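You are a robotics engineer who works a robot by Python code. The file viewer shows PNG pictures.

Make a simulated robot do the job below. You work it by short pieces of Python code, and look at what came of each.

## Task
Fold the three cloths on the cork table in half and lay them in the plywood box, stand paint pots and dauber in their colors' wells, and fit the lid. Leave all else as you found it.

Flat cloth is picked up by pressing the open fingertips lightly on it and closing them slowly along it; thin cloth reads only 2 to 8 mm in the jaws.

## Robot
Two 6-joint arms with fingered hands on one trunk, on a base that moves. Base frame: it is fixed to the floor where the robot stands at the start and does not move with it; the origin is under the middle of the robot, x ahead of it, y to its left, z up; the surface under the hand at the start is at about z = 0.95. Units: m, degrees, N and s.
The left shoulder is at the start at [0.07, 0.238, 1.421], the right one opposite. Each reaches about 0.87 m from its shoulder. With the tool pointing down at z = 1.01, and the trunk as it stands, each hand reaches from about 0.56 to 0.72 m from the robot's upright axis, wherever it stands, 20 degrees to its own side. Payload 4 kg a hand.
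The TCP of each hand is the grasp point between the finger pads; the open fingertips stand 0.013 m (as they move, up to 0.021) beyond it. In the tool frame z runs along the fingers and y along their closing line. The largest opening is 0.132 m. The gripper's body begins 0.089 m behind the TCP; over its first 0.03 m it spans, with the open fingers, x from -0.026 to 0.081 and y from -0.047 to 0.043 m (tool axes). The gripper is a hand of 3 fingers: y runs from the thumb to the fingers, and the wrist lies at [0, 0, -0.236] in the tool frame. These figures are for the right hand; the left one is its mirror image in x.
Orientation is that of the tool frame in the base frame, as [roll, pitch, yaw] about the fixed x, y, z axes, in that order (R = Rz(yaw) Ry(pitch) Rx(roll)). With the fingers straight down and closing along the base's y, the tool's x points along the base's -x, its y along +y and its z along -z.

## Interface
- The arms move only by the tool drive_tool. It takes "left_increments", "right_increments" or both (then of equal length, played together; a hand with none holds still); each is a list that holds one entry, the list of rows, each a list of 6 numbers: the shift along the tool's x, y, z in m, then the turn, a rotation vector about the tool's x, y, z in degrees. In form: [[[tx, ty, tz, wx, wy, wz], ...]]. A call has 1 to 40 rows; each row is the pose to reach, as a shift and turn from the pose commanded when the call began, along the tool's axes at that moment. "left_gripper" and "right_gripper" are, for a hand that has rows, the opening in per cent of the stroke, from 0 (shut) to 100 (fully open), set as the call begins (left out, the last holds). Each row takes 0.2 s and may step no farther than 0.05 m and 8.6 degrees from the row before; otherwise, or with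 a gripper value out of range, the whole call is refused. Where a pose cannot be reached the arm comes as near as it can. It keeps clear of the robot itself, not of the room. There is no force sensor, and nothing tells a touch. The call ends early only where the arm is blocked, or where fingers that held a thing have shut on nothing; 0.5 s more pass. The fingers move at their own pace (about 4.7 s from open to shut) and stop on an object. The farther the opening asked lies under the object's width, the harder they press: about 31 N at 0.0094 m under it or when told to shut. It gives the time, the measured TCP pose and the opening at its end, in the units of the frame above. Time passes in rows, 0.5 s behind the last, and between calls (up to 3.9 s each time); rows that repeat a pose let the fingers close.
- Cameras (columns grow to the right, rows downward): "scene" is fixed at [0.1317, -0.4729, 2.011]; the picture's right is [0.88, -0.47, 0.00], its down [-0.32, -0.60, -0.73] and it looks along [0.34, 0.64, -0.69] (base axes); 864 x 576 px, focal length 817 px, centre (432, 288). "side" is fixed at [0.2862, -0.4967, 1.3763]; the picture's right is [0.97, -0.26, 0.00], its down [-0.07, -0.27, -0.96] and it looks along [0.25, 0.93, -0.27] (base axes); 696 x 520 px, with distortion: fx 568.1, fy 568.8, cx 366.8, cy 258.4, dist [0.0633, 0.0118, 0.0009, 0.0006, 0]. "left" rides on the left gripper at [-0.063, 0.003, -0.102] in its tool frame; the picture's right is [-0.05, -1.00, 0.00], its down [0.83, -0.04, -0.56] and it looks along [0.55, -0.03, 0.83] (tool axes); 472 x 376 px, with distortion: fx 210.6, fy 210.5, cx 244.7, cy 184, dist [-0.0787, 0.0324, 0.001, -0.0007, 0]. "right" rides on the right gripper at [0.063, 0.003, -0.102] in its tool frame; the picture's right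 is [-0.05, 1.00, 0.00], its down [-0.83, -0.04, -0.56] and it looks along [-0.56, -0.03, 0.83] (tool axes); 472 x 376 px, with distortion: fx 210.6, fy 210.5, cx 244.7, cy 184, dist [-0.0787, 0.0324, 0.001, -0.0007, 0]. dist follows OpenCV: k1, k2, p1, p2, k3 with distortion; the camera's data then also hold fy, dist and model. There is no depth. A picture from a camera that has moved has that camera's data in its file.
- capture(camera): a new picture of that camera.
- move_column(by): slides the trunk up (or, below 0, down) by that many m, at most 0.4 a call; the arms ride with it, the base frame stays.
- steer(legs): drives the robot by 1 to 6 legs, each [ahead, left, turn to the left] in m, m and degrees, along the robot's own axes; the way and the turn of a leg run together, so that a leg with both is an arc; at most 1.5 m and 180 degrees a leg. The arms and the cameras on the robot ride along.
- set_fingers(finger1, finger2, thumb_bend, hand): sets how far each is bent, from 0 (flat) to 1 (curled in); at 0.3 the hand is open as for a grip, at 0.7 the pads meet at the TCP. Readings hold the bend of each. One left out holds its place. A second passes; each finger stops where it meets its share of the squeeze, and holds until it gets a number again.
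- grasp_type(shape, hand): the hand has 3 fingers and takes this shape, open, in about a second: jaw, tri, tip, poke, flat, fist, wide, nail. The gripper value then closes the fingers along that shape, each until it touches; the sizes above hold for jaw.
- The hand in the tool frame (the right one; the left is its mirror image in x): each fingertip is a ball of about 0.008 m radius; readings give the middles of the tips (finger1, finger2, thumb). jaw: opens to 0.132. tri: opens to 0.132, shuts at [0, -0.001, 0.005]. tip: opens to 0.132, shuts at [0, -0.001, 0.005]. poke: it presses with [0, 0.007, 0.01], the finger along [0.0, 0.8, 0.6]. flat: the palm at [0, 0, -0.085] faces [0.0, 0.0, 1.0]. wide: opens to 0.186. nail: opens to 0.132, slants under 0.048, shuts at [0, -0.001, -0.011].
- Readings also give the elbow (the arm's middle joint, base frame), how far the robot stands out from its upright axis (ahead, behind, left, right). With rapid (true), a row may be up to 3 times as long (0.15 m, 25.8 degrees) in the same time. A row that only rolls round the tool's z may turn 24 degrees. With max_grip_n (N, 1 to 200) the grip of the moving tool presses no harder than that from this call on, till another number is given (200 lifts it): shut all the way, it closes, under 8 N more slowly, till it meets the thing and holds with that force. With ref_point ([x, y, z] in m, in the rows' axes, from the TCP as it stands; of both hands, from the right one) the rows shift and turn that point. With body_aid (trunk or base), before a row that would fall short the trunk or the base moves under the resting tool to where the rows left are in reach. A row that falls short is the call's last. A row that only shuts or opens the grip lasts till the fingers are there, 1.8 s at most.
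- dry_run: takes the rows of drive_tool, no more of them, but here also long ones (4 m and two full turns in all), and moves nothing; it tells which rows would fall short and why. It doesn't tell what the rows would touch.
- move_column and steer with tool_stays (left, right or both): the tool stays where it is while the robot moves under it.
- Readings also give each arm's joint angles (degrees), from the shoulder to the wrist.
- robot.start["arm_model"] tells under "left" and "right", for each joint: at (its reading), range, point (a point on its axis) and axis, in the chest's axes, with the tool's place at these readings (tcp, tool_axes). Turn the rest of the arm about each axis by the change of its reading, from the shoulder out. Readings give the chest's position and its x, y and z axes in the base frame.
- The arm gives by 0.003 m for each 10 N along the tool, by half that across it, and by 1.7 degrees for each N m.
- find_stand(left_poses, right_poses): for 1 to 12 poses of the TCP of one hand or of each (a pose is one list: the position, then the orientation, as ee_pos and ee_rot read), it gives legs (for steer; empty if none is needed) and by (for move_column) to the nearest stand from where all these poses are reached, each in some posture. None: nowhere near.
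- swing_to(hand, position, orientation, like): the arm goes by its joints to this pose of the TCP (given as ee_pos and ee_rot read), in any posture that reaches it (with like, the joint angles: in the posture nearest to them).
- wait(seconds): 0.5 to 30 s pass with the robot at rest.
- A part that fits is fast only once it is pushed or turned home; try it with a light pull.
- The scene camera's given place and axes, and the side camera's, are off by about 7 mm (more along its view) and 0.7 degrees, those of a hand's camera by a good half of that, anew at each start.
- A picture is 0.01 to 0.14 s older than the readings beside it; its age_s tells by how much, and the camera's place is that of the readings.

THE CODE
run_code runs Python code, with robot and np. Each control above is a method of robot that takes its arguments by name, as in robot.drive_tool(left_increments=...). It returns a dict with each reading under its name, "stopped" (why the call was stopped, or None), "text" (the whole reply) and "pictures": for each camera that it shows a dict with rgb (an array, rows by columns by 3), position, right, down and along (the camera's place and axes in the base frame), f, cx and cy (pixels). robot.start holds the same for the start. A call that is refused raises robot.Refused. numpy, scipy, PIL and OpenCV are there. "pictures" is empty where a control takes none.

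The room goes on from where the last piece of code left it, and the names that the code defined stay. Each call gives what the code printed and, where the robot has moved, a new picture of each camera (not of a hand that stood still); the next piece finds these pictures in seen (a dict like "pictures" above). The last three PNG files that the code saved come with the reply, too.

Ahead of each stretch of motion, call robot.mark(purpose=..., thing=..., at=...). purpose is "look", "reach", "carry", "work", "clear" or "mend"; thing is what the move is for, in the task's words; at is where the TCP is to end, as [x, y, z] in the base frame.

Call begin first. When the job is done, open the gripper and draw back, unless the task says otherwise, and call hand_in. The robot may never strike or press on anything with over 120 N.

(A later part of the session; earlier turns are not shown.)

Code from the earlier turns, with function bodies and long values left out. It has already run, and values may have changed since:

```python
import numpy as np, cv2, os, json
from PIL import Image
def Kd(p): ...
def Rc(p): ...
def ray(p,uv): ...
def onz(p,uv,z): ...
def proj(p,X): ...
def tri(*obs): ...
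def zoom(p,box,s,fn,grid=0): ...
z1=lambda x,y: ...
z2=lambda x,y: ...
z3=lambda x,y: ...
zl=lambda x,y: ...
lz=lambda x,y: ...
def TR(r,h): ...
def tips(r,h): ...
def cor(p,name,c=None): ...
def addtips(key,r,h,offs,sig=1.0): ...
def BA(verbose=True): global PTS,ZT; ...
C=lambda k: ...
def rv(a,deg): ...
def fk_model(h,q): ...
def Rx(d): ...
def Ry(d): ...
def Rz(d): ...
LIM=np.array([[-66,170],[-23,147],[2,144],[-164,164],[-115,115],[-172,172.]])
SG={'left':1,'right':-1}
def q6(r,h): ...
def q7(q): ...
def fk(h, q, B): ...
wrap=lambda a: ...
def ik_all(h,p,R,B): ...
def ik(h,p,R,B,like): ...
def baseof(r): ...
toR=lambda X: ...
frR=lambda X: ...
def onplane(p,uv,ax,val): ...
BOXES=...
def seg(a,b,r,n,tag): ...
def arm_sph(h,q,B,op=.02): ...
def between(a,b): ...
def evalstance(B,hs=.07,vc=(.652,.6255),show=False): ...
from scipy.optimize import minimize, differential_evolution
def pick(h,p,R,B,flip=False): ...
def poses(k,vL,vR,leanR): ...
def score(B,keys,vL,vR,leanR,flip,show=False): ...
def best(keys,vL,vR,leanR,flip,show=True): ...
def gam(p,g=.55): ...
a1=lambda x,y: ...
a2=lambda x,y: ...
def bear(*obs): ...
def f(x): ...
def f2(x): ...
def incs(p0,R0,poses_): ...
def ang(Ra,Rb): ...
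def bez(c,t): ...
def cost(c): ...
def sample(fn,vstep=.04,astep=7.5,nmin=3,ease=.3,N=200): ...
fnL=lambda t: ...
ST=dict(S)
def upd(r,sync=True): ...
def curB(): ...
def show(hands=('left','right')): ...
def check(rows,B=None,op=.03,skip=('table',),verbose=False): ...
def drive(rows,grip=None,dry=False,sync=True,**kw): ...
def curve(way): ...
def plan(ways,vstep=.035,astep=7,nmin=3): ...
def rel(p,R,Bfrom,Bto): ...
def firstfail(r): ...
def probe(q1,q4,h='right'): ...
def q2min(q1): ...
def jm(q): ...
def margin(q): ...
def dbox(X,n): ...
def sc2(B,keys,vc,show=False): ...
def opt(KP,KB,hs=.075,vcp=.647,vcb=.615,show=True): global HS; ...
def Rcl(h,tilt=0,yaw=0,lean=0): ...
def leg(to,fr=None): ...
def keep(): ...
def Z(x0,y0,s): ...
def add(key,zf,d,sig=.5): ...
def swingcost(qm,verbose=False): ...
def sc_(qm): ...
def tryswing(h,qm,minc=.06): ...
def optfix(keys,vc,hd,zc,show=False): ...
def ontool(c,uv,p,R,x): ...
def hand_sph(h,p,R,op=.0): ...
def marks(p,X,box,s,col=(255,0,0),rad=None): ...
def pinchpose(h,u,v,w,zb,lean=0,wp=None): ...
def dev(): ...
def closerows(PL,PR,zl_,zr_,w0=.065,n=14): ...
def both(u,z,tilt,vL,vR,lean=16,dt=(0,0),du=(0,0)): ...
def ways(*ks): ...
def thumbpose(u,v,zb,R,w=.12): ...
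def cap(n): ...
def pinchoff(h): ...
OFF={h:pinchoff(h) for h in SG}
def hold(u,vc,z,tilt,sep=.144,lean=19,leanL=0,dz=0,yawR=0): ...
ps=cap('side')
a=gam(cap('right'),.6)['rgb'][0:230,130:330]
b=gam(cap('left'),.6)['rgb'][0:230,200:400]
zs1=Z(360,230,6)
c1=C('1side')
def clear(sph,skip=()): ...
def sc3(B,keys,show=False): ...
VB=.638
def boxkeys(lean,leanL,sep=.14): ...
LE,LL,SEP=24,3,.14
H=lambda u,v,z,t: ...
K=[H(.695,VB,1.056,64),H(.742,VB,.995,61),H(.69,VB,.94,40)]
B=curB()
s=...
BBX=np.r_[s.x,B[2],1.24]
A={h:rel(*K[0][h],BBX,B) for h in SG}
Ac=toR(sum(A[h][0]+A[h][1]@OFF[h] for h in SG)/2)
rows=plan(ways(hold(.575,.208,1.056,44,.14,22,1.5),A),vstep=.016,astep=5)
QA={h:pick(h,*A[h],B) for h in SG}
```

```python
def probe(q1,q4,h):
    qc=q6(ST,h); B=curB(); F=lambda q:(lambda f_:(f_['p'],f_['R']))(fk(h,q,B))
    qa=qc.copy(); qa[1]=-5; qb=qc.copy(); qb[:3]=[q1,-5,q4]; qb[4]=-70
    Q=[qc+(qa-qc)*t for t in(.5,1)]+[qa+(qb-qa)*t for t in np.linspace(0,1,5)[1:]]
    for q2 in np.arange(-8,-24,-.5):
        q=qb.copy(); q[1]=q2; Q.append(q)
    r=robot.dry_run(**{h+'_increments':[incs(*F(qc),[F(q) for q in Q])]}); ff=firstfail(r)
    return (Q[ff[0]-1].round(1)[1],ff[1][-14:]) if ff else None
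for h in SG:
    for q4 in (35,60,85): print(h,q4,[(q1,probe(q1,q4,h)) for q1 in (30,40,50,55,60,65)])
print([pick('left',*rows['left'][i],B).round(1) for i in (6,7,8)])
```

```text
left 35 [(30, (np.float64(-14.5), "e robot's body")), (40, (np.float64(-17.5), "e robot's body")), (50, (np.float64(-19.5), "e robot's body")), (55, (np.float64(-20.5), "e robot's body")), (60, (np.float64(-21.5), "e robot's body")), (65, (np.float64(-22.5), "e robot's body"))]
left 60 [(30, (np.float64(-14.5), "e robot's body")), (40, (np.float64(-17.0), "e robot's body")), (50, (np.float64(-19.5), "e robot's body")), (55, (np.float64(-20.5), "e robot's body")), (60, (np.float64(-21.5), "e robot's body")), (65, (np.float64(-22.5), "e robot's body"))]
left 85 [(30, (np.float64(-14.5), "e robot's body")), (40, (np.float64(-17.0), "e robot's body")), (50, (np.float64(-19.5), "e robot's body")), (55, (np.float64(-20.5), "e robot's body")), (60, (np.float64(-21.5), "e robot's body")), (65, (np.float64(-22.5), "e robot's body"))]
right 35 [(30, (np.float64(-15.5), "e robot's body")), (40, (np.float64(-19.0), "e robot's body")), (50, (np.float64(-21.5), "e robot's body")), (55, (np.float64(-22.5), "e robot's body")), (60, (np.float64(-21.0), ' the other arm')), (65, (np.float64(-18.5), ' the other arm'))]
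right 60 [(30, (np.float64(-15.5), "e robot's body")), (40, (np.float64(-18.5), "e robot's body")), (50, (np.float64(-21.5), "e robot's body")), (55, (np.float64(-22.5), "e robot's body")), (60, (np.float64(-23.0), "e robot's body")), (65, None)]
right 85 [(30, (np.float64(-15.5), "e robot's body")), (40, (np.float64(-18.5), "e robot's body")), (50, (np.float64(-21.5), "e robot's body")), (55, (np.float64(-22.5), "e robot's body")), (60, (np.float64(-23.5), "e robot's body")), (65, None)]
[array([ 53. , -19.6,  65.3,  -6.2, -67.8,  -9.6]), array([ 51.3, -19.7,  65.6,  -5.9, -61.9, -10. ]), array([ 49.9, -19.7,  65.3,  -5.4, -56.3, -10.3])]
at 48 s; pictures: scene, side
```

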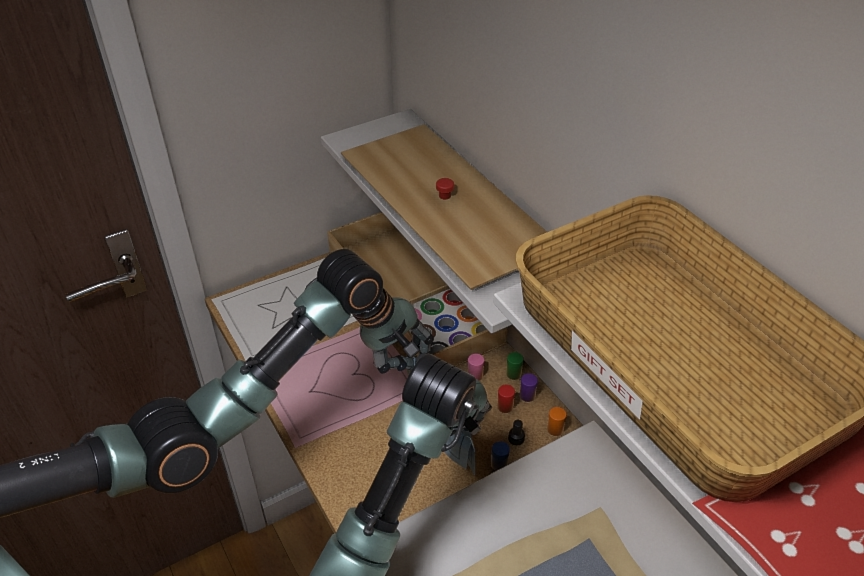

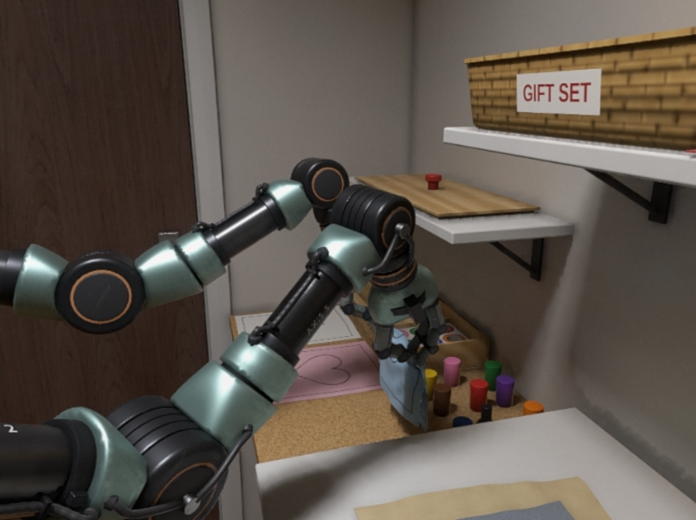

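```python
def q2min(q1,h='left'):
    return np.interp(q1,[18,30,40,50,55,60,65,70],[-10.5,-14,-16.6,-19,-20,-21,-22,-23] if h=='left' else [-11,-15,-18,-21,-22,-22.6,-23,-23])
def jm(q,h='left'):
    m=np.r_[q-LIM[:,0],LIM[:,1]-q]; m[1]=(q[1]-q2min(q[0],h))*3; m[2]=(q[2]-18)*.5; return m.min()
def margin(q,h='left'):
    m=np.r_[q-LIM[:,0],LIM[:,1]-q]; m[1]=q[1]-q2min(q[0],h); return m.min()
import inspect
def sc3(B,keys,show=False):
    w=99
    for k in keys:
        sp={}
        for h,(p,R) in k.items():
            q=pick(h,p,R,B)
            if q is None: return -99
            w=min(w,jm(q,h))
            if h=='left':
                f=fk(h,q,B); e=f['R2'][:,1]; X=toR(np.array([f['E']+.02*e,.8*f['E']+.2*f['S'],.6*f['E']+.4*f['S'],.8*f['E']+.2*f['W']]))
                w=min(w,(min(dbox(X,'handle').min(),dbox(X,'frame').min())-.055)*400,(.79-.075-toR(f['S'])[1])*400)
            if show: sp[h]=arm_sph(h,q,B,0); print('  ',toR(p).round(3),h,q.round(0),round(jm(q,h),1),clear(sp[h],('table',)),clear(sp[h],[n for n in BOXES if n not in('handle','door','frame','wall')]) if h=='left' else '')
    return w
def check(rows,B=None,op=.03,skip=('table',),verbose=False):
    B=curB() if B is None else B; Q={h:q6(ST,h) for h in SG}; worst={}; n=len(next(iter(rows.values()))); bt=(9,)
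    for i in range(n):
        sp={}
        for h in SG:
            if h in rows:
                q=ik(h,*rows[h][i],B,Q[h])
                if q is None: print('  NO IK',h,i); return False
                if np.abs(q-Q[h]).max()>25: print('  jump',h,i,Q[h].round(0),q.round(0))
                Q[h]=q
            sp[h]=arm_sph(h,Q[h],B,op)
            if h in rows:
                c=clear(sp[h],skip); m=margin(Q[h],h); w=worst.setdefault(h,[(9,),(999,)])
                if c[0]<w[0][0]: w[0]=c+(i,)
                if m<w[1][0]: w[1]=(round(float(m),1),i,Q[h].round(0))
                if verbose: print('   ',i,h,toR(rows[h][i][0]).round(3),Q[h].round(0),c)
        b=between(sp['left'],sp['right'])
        if b[0]<bt[0]: bt=b+(i,)
    print('  rows',n,worst,'between',bt); return True
for LE,LL in((24,3),(26,6),(28,8)):
    K=[H(.698,VB,1.052,62),H(.741,VB,.995,62),H(.687,VB,.94,42)]
    s=differential_evolution(lambda x:-sc3(np.r_[x,1.24],K),[(-.2,.05),(.33,.48),(16,28)],maxiter=50,popsize=10,seed=1,tol=.003,polish=False); print(LE,LL,s.x,-s.fun)
    s2=differential_evolution(lambda x:-sc3(np.r_[x,B[2],1.24],K),[(-.2,.05),(.33,.48)],maxiter=40,popsize=10,seed=1,tol=.003,polish=False); print('   fixed heading',s2.x,-s2.fun)
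    if LE==26: sc3(np.r_[s.x,1.24],K,True)
```

```text
24 3 [-0.0915  0.4152 20.0472] 6.595937568857856
   fixed heading [-0.0806  0.3954] 5.0922471755420915
26 6 [-0.0979  0.4184 18.0616] 7.5252058978922385
   fixed heading [-0.0793  0.3834] 4.978066118148778
   [0.702 0.708 1.062] left [ 51. -17.  62. -11. -52.  -4.] 7.5 (0.0153, 'shelf', 'palm') (0.0219, 'handle', 'elbow')
   [0.704 0.568 1.066] right [ 42. -16.  77.  -4. -56.   4.] 7.5 (0.0159, 'shelf', 'rings') 
   [0.745 0.708 1.005] left [ 61. -15.  33. -13. -33.   3.] 7.5 (0.0164, 'back', 'tip') (0.0445, 'handle', 'elbow')
   [0.747 0.568 1.009] right [ 47. -12.  59.   1. -42.   3.] 20.7 (0.0105, 'back', 'tip') 
   [0.694 0.708 0.948] left [ 61. -15.  35. -12. -54.   0.] 8.5 (0.0109, 'bfront', 'finger') (0.0437, 'handle', 'elbow')
   [0.698 0.568 0.951] right [ 46. -12.  61.   3. -61.  10.] 21.5 (0.017, 'bfront', 'finger') 
28 8 [-0.1005  0.4191 16.7911] 8.402557225266014
   fixed heading [-0.0774  0.3741] 5.246822795257131
at 48 s; pictures: none, as the robot has not moved
```

```python
LE,LL=24,3
K=[H(.698,VB,1.052,62),H(.741,VB,.995,62),H(.687,VB,.94,42)]
BBX=np.r_[-.0806,.3954,B[2],1.24]; sc3(BBX,K,True)
A={h:rel(*K[0][h],BBX,B) for h in SG}; Ac=toR(sum(A[h][0]+A[h][1]@OFF[h] for h in SG)/2); print(Ac)
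rows=plan(ways(hold(.575,.22,1.054,43,.14,22,1.5),A),vstep=.016,astep=5); check(rows,op=0); r=drive(rows,dry=True)
if 'every row is in reach' in r['text']:
    robot.mark(purpose='carry',thing='blue cloth',at=[float(v) for v in frR(Ac)])
    drive(rows,sync=False); show(); dev()
```

```text
[0.702 0.708 1.062] left [ 52. -18.  60.  -3. -52. -10.] 5.1 (0.0151, 'shelf', 'palm') (0.0303, 'handle', 'elbow')
   [0.704 0.568 1.066] right [ 39. -16.  84. -10. -59.   8.] 5.1 (0.0159, 'shelf', 'palm') 
   [0.745 0.708 1.005] left [ 64. -16.  28.  -2. -31.  -7.] 5.1 (0.0169, 'back', 'tip') (0.0356, 'wall', 'wrist')
   [0.747 0.568 1.009] right [ 42. -11.  68.  -6. -46.  10.] 22.1 (0.0108, 'back', 'tip') 
   [0.694 0.708 0.948] left [ 63. -16.  30.  -5. -52.  -6.] 6.2 (0.0108, 'bfront', 'finger') (0.0356, 'wall', 'wrist')
   [0.698 0.568 0.951] right [ 41. -12.  69.  -2. -65.  15.] 20.6 (0.0168, 'bfront', 'finger') 
[0.6249 0.2228 1.0519]
  rows 11 {'left': [(0.0396, 'shelf', 'finger', 6), (1.7, 8, array([ 53., -18.,  62.,  -4., -57., -10.]))], 'right': [(0.0399, 'shelf', 'finger', 5), (1.3, 7, array([ 41., -17.,  86., -10., -69.,  11.]))]} between (0.0162, 'cam', 'cam', 0)
  DRY every row is in reach
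left fingertips at the last pose, as now bent (base frame): [[0.618, 0.307, 1.058], [0.615, 0.331, 1.058], [0.609, 0.319, 1.046]]
right fingertips at the last pose, as now bent (base frame): [[0.615, 0.189, 1.06], [0.625, 0.168, 1.056], [0.616, 0.179, 1.048]]
t 51.3 stopped None base [-0.1386, -0.0244, 22.7] chest [-0.1363 -0.0227 22.7239  1.2399]
  left room [0.6291 0.2923 1.0614] z-axis [ 0.882  0.051 -0.469] y-axis [0.47  0.004 0.883] open 0.0073 q [ 52.4 -17.6  59.9  -3.1 -51.6 -10.2] tips [[-0.0118, -0.0031, 0.0014], [0.0117, -0.0031, 0.0022], [-0.0001, -0.0161, 0.0012]]
  right room [0.6314 0.1519 1.0658] z-axis [ 0.804  0.409 -0.432] y-axis [ 0.473 -0.001  0.881] open 0.0083 q [ 39.4 -15.8  83.8  -9.8 -58.9   8. ] tips [[0.011, -0.009, -0.0004], [-0.0123, -0.0095, 0.001], [-0.0001, -0.0207, 0.0029]]
   left meas-cmd mm [ 0.6 -0.4 -0.2] deg [-0.2  0.   0.1] tips [[0.6294, 0.2806, 1.0578], [0.629, 0.3041, 1.0579], [0.6226, 0.2922, 1.0466]]
   right meas-cmd mm [ 0.2 -0.5  0.1] deg [0.1 0.2 0.1] tips [[0.6229, 0.1618, 1.0602], [0.6321, 0.1411, 1.0546], [0.624, 0.153, 1.0463]]
at 51 s; pictures: scene, right, left, side
```

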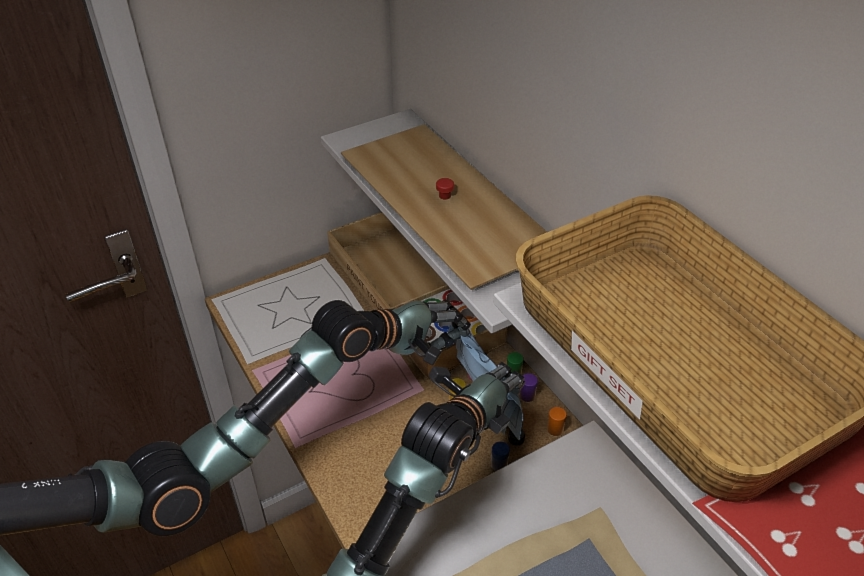

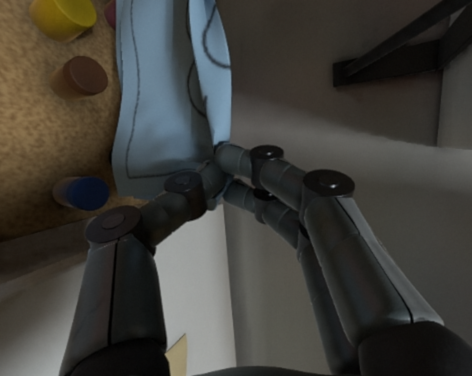

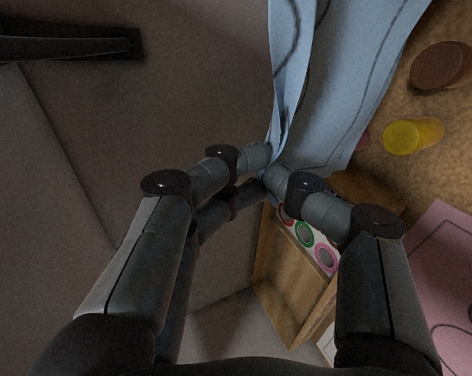

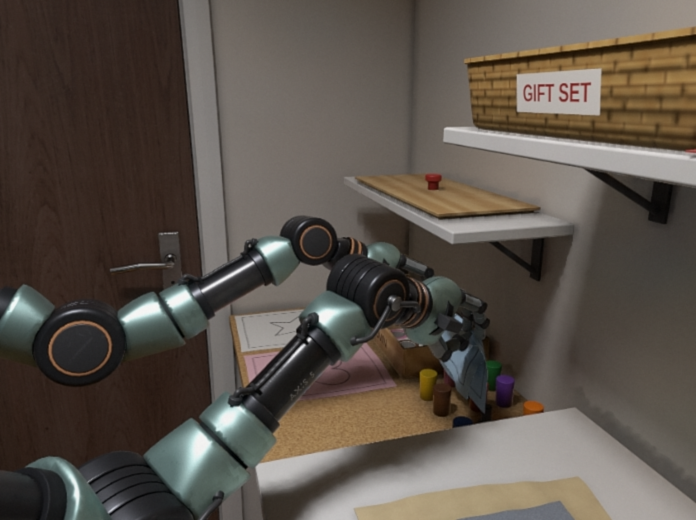

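```python
keep()
ps,pl,pr=cap('side'),cap('left'),cap('right')
print(onplane(ps,(484,413),1,.125), tri((ps,(483,411)),(pr,(119,196))), toR(tri((ps,(483,411)),(pr,(119,196)))[0]))
print([onplane(pl,(346,172),1,v) for v in (.30,.315,.325)])
zoom(gam(ps,.6),(400,280,540,430),6,'z1.png',20)
a=gam(pr,.6)['rgb'][0:260,40:300]; b=gam(pl,.6)['rgb'][0:260,212:472]
Image.fromarray(np.hstack([a,b])).resize((1560,780),Image.BICUBIC).save('z2.png')
```

```text
kept 11 ['scene', 'right', 'left', 'side']
[0.6362 0.125  0.9436] (array([0.6253, 0.1576, 0.9402]), [array([-4.4,  2.3]), array([8.8, 0.1])]) [0.6313 0.1313 0.9402]
[array([0.6146, 0.3   , 0.9903]), array([0.629 , 0.315 , 0.9657]), array([0.6386, 0.325 , 0.9494])]
at 54 s; pictures: z1.png, z2.png
```

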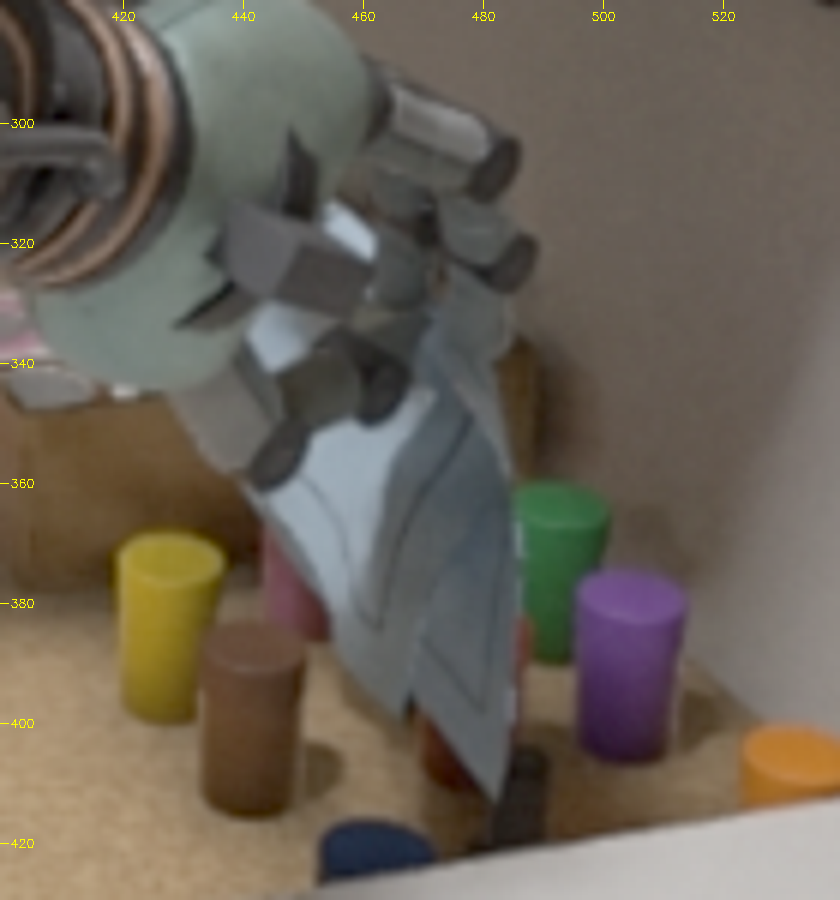

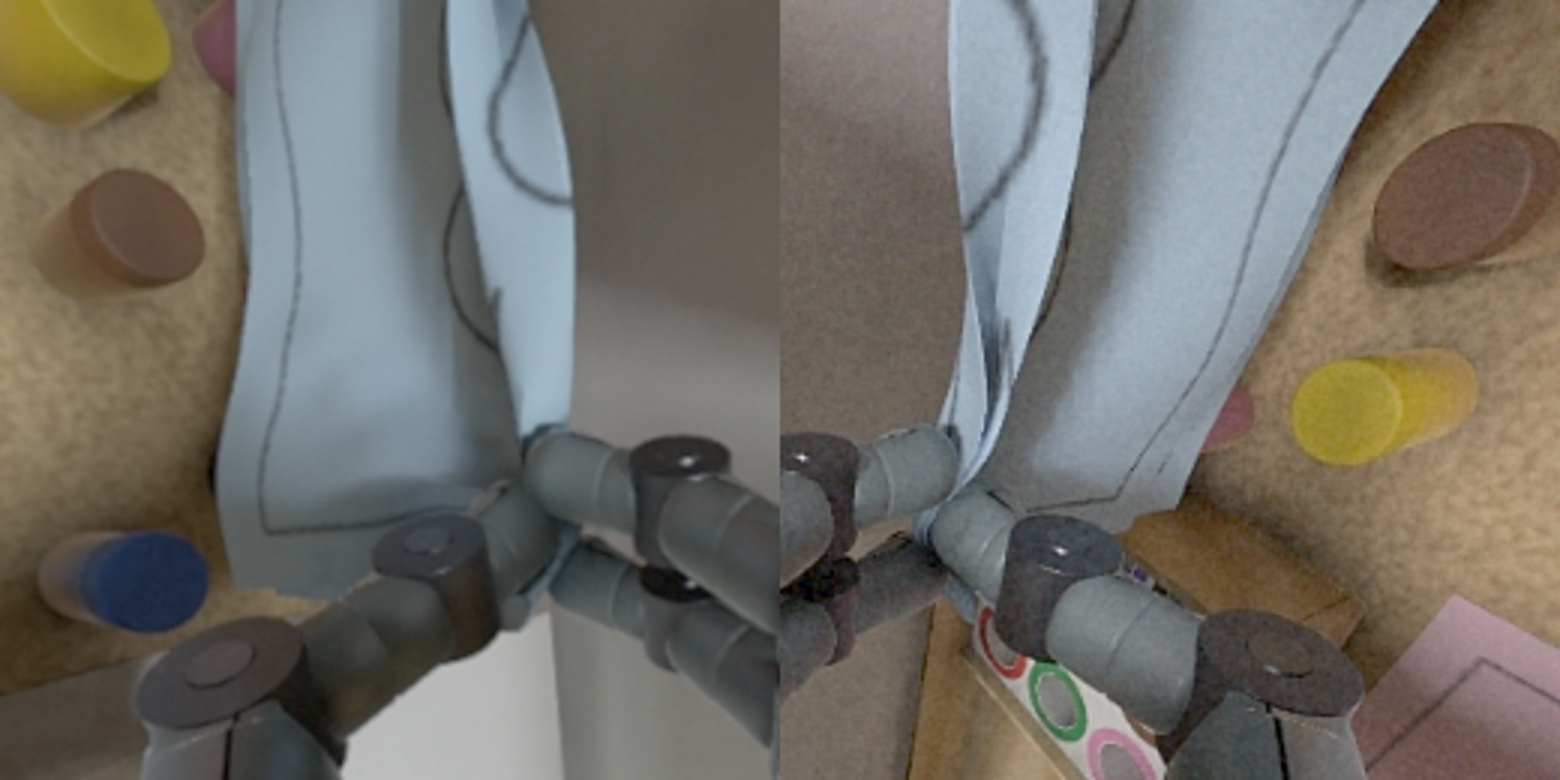

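```python
def goto(Bt,purpose,thing,at):
    d=Bt[:3]-curB()[:3]; lg=leg(np.array(ST['robot x, y, heading'])+d); print('leg',lg)
    robot.mark(purpose=purpose,thing=thing,at=[float(v) for v in at])
    r=robot.steer(legs=[lg]); upd(r)
    if r['stopped']: print('STOPPED',r['stopped'])
    return r
goto(BBX,'carry','blue cloth',frR([.698,VB,1.052])); show()
```

```text
leg [0.21273268787851052, 0.3642182086441921, 0.0]
t 57.0 stopped None base [-0.0847, 0.3972, 22.5] chest [-0.0848  0.4023 22.4462  1.2399]
  left room [0.6997 0.7116 1.0619] z-axis [ 0.882  0.048 -0.469] y-axis [ 0.47  -0.002  0.883] open 0.0073 q [ 52.4 -17.6  60.   -3.3 -51.6 -10.3] tips [[-0.0118, -0.0031, 0.0014], [0.0117, -0.0031, 0.0022], [-0.0001, -0.0161, 0.0012]]
  right room [0.7014 0.5711 1.0663] z-axis [ 0.809  0.403 -0.427] y-axis [ 0.468 -0.003  0.884] open 0.0083 q [ 39.2 -16.   83.8 -10.1 -58.5   7.8] tips [[0.011, -0.009, -0.0004], [-0.0123, -0.0095, 0.001], [-0.0001, -0.0207, 0.0029]]
at 57 s; pictures: scene, right, left, side
```

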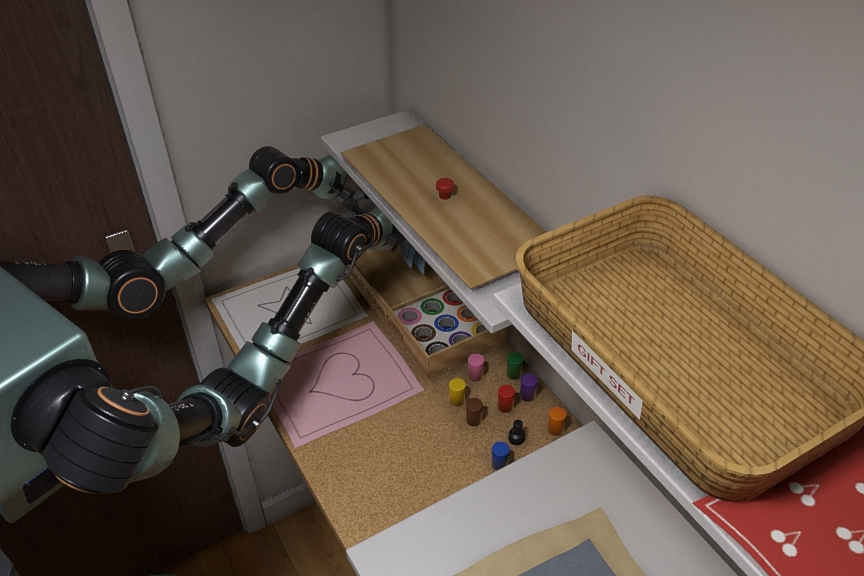

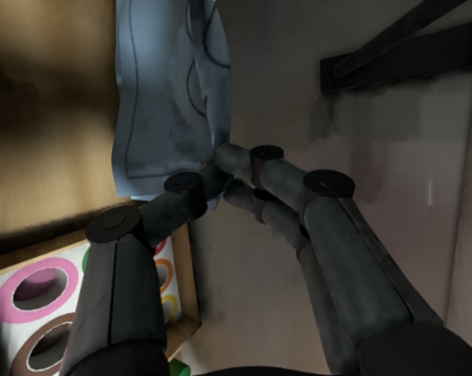

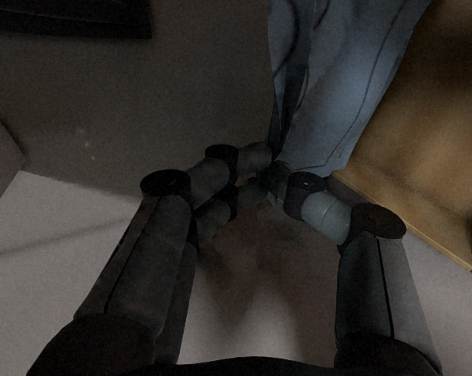

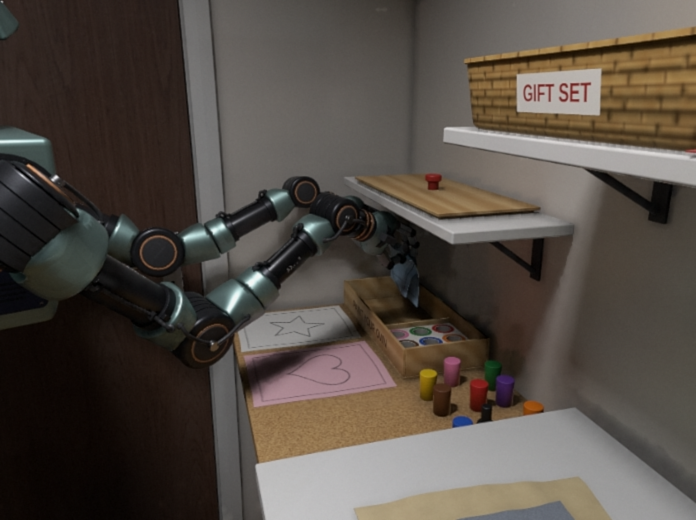

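```python
keep()
ps,pc,pl,pr=cap('side'),cap('scene'),cap('left'),cap('right')
a=np.array(Image.fromarray(gam(ps,.5)['rgb'][230:350,340:460]).resize((840,840),Image.BICUBIC)); b=np.array(Image.fromarray(gam(pc,.5)['rgb'][200:320,340:460]).resize((840,840),Image.BICUBIC))
Image.fromarray(np.hstack([a,b])).save('z1.png')
a=gam(pr,.5)['rgb'][0:300,0:300]; b=gam(pl,.5)['rgb'][0:300,172:472]
Image.fromarray(np.hstack([a,b])).resize((1560,780),Image.BICUBIC).save('z2.png')
```

```text
kept 12 ['scene', 'right', 'left', 'side']
at 57 s; pictures: z1.png, z2.png
```

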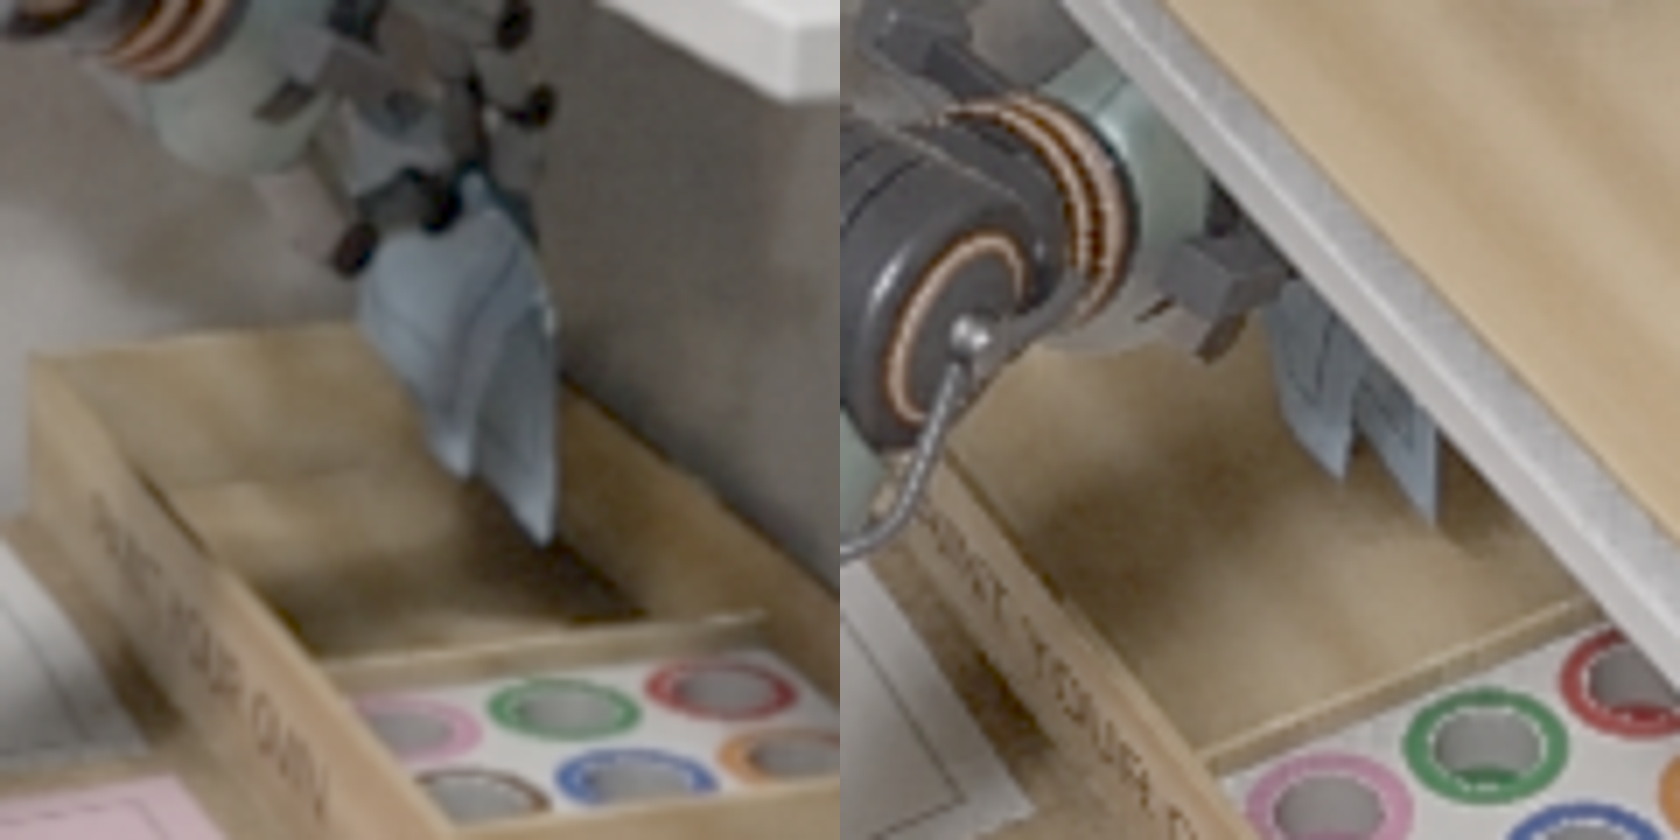

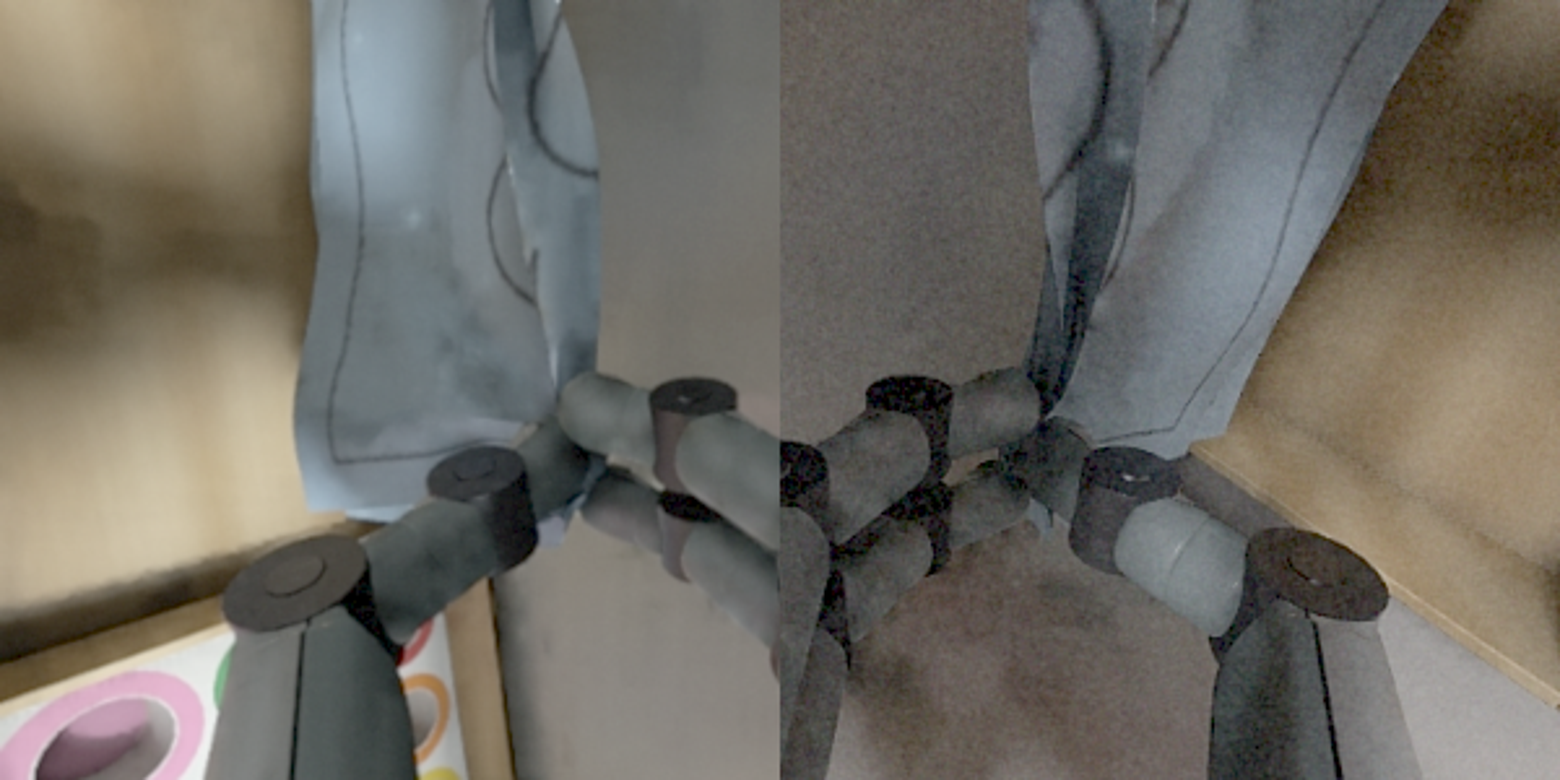

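```python
zs,zc_,zr,zl_=Z(340,230,7),Z(340,200,7),Z(0,0,2.6),Z(172,0,2.6)
X,e=tri((ps,zs(467,480)),(pc,zc_(1341-840,483)),(pr,zr(310,510))); print('near layer right',toR(X),e)
X,e=tri((ps,zs(545,548)),(pc,zc_(1435-840,528))); print('far layer right',toR(X),e)
print('left corners on planes',[[onplane(pl,zl_(*uv),0,u) for u in(.695,.705,.715)] for uv in[(1225-780,435),(1185-780,455)]])
print('side left end',[onplane(ps,zs(358,320),1,v) for v in (.72,.735)])
```

```text
near layer right [0.6846 0.5555 0.959 ] [array([-0.2,  0.1]), array([ 0.2, -0.2]), array([-0.1,  0.1])]
far layer right [0.7077 0.5456 0.9385] [array([ 0.3, -0.1]), array([-0.3,  0.1])]
left corners on planes [[array([0.695 , 0.7231, 0.9811]), array([0.705 , 0.7328, 0.965 ]), array([0.715 , 0.7424, 0.9489])], [array([0.695 , 0.7262, 0.9963]), array([0.705 , 0.7362, 0.9821]), array([0.715 , 0.7462, 0.9678])]]
side left end [array([0.7083, 0.72  , 0.9577]), array([0.7137, 0.735 , 0.9526])]
at 57 s; pictures: none, as the robot has not moved
```

```python
VB=.636
LAY=[(.732,1.028,62),(.744,1.0,61),(.738,.981,57),(.712,.957,48),(.686,.939,39)]
rows=plan(ways(*[H(u,VB,z,t) for u,z,t in LAY]),vstep=.009,astep=4); check(rows,op=0); r=drive(rows,dry=True)
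if 'every row is in reach' in r['text']:
    robot.mark(purpose='carry',thing='blue cloth',at=[float(v) for v in frR([.686,VB,.939])])
    drive(rows,sync=False); show(); dev()
```

```text
NO IK left 11
  DRY left hand would fall short: row 12, 13, 14, 15, 16, 20, 21, 22 (row 12: the arm is stretched; short by 0.008 m and 2.0 degrees; the last pose is in reach with the trunk moved by -0.05 m; with body_aid the robot looks for a place from which the rows are in reach)
left fingertips at the last pose, as now bent (base frame): [[0.663, 0.723, 0.942], [0.66, 0.746, 0.943], [0.651, 0.734, 0.935]]
right fingertips at the last pose, as now bent (base frame): [[0.663, 0.605, 0.947], [0.67, 0.584, 0.939], [0.658, 0.595, 0.935]]
at 57 s; pictures: scene, side
```

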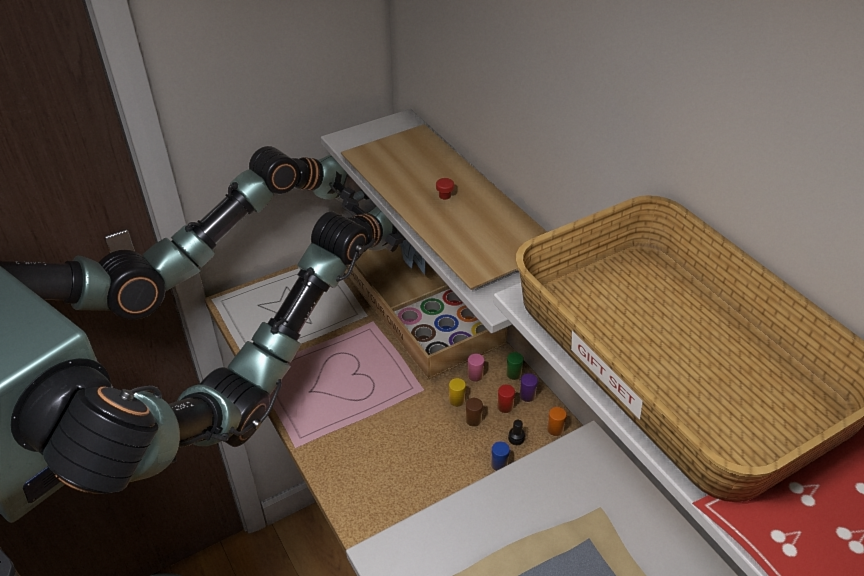

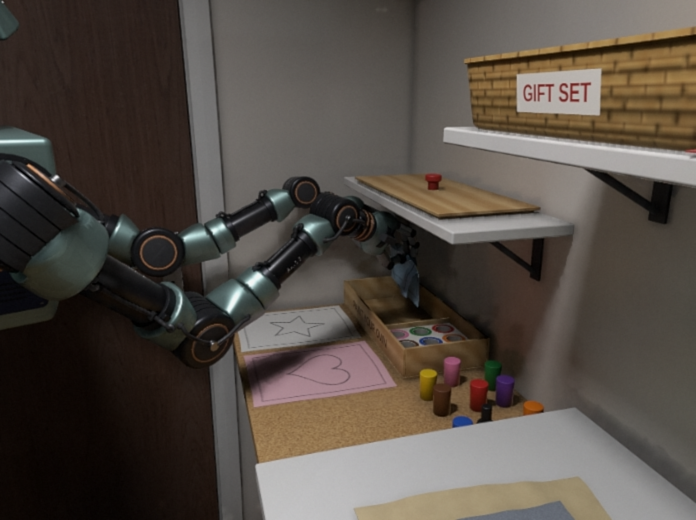

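```python
def H2(u,v,z,tl,tr): return {'left':H(u,v,z,tl)['left'],'right':H(u,v,z,tr)['right']}
LAY=[(.732,1.028,64,61),(.744,1.0,66,59),(.738,.981,63,55),(.713,.958,53,46),(.688,.941,43,38)]
rows=plan(ways(*[H2(u,VB,z,a,b) for u,z,a,b in LAY]),vstep=.009,astep=4); check(rows,op=0,verbose=False); r=drive(rows,dry=True)
print([ik('left',*rw,curB(),q6(ST,'left'))[2].round(0) for rw in rows['left']])
```

```text
rows 21 {'left': [(0.0115, 'bfront', 'finger', 20), (1.9, 0, array([ 52., -18.,  59.,  -3., -51., -10.]))], 'right': [(0.007, 'back', 'tip', 9), (2.0, 0, array([ 39., -16.,  83., -10., -58.,   8.]))]} between (0.0191, 'cam', 'cam', 0)
  DRY every row is in reach
left fingertips at the last pose, as now bent (base frame): [[0.665, 0.723, 0.945], [0.662, 0.746, 0.945], [0.653, 0.734, 0.937]]
right fingertips at the last pose, as now bent (base frame): [[0.665, 0.605, 0.949], [0.672, 0.584, 0.941], [0.66, 0.595, 0.937]]
[np.float64(59.0), np.float64(57.0), np.float64(55.0), np.float64(51.0), np.float64(47.0), np.float64(43.0), np.float64(40.0), np.float64(36.0), np.float64(32.0), np.float64(29.0), np.float64(28.0), np.float64(27.0), np.float64(28.0), np.float64(29.0), np.float64(31.0), np.float64(32.0), np.float64(32.0), np.float64(32.0), np.float64(31.0), np.float64(30.0), np.float64(30.0)]
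at 57 s; pictures: scene, side
```

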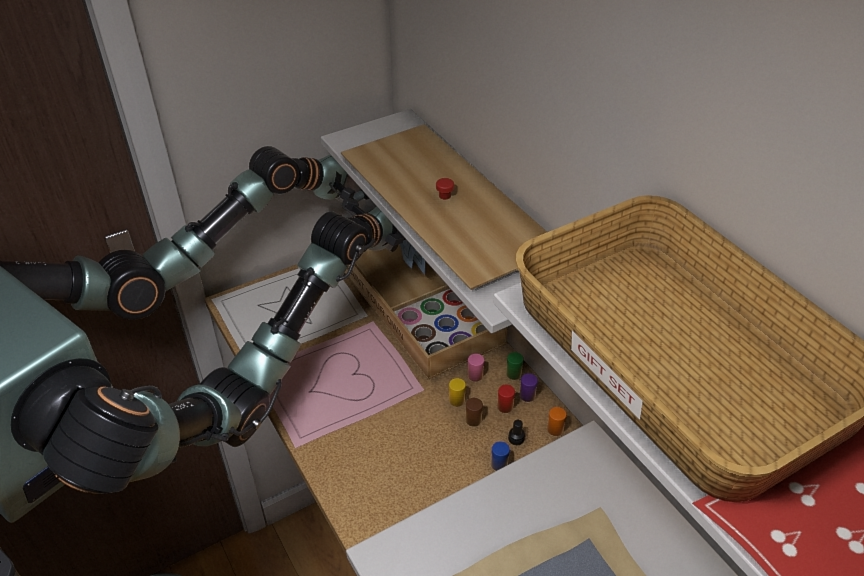

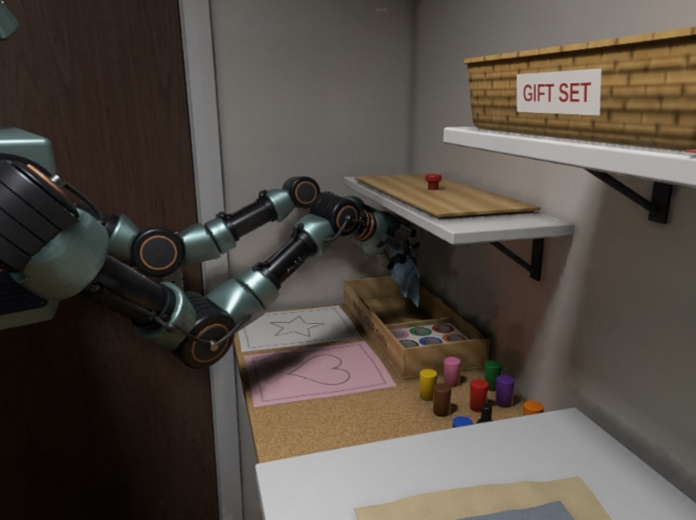

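```python
robot.mark(purpose='carry',thing='blue cloth',at=[float(v) for v in frR([.688,VB,.941])])
drive(rows,sync=False); show(); dev()
def boxviews(fn='z1.png',fn2='z2.png',g=.5):
    global ps,pc,pl,pr
    ps,pc,pl,pr=cap('side'),cap('scene'),cap('left'),cap('right')
    a=np.array(Image.fromarray(gam(ps,g)['rgb'][240:360,335:455]).resize((840,840),Image.BICUBIC)); b=np.array(Image.fromarray(gam(pc,g)['rgb'][200:330,325:455]).resize((840,840),Image.BICUBIC))
    Image.fromarray(np.hstack([a,b])).save(fn)
    Image.fromarray(np.hstack([gam(pr,g)['rgb'],gam(pl,g)['rgb']])).resize((1888,752),Image.BICUBIC).save(fn2)
boxviews()
```

```text
t 62.2 stopped None base [-0.0847, 0.3973, 22.5] chest [-0.0844  0.4026 22.4387  1.2399]
  left room [0.6957 0.7062 0.9484] z-axis [ 0.678  0.052 -0.733] y-axis [ 0.734 -0.     0.679] open 0.007 q [ 64.2 -16.5  28.7  -6.  -50.7  -4.9] tips [[-0.0118, -0.0031, 0.0014], [0.0117, -0.0031, 0.0022], [-0.0001, -0.0161, 0.0012]]
  right room [0.7002 0.5659 0.9508] z-axis [ 0.566  0.402 -0.72 ] y-axis [ 0.787 -0.002  0.617] open 0.0083 q [ 45.   -9.8  65.8   0.9 -67.7  16. ] tips [[0.012, -0.0086, 0.001], [-0.0123, -0.0095, 0.001], [-0.0001, -0.0207, 0.0029]]
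   left meas-cmd mm [ 1.2  0.3 -0.6] deg [-0.   0.2 -0. ] tips [[0.6948, 0.6945, 0.9448], [0.6945, 0.718, 0.9451], [0.6847, 0.7062, 0.9366]]
   right meas-cmd mm [ 0.8  0.3 -0.3] deg [-0.2 -0.1 -0.2] tips [[0.691, 0.5773, 0.9486], [0.6963, 0.555, 0.9403], [0.6856, 0.567, 0.9359]]
at 62 s; pictures: scene, right, left, side, z1.png, z2.png
```

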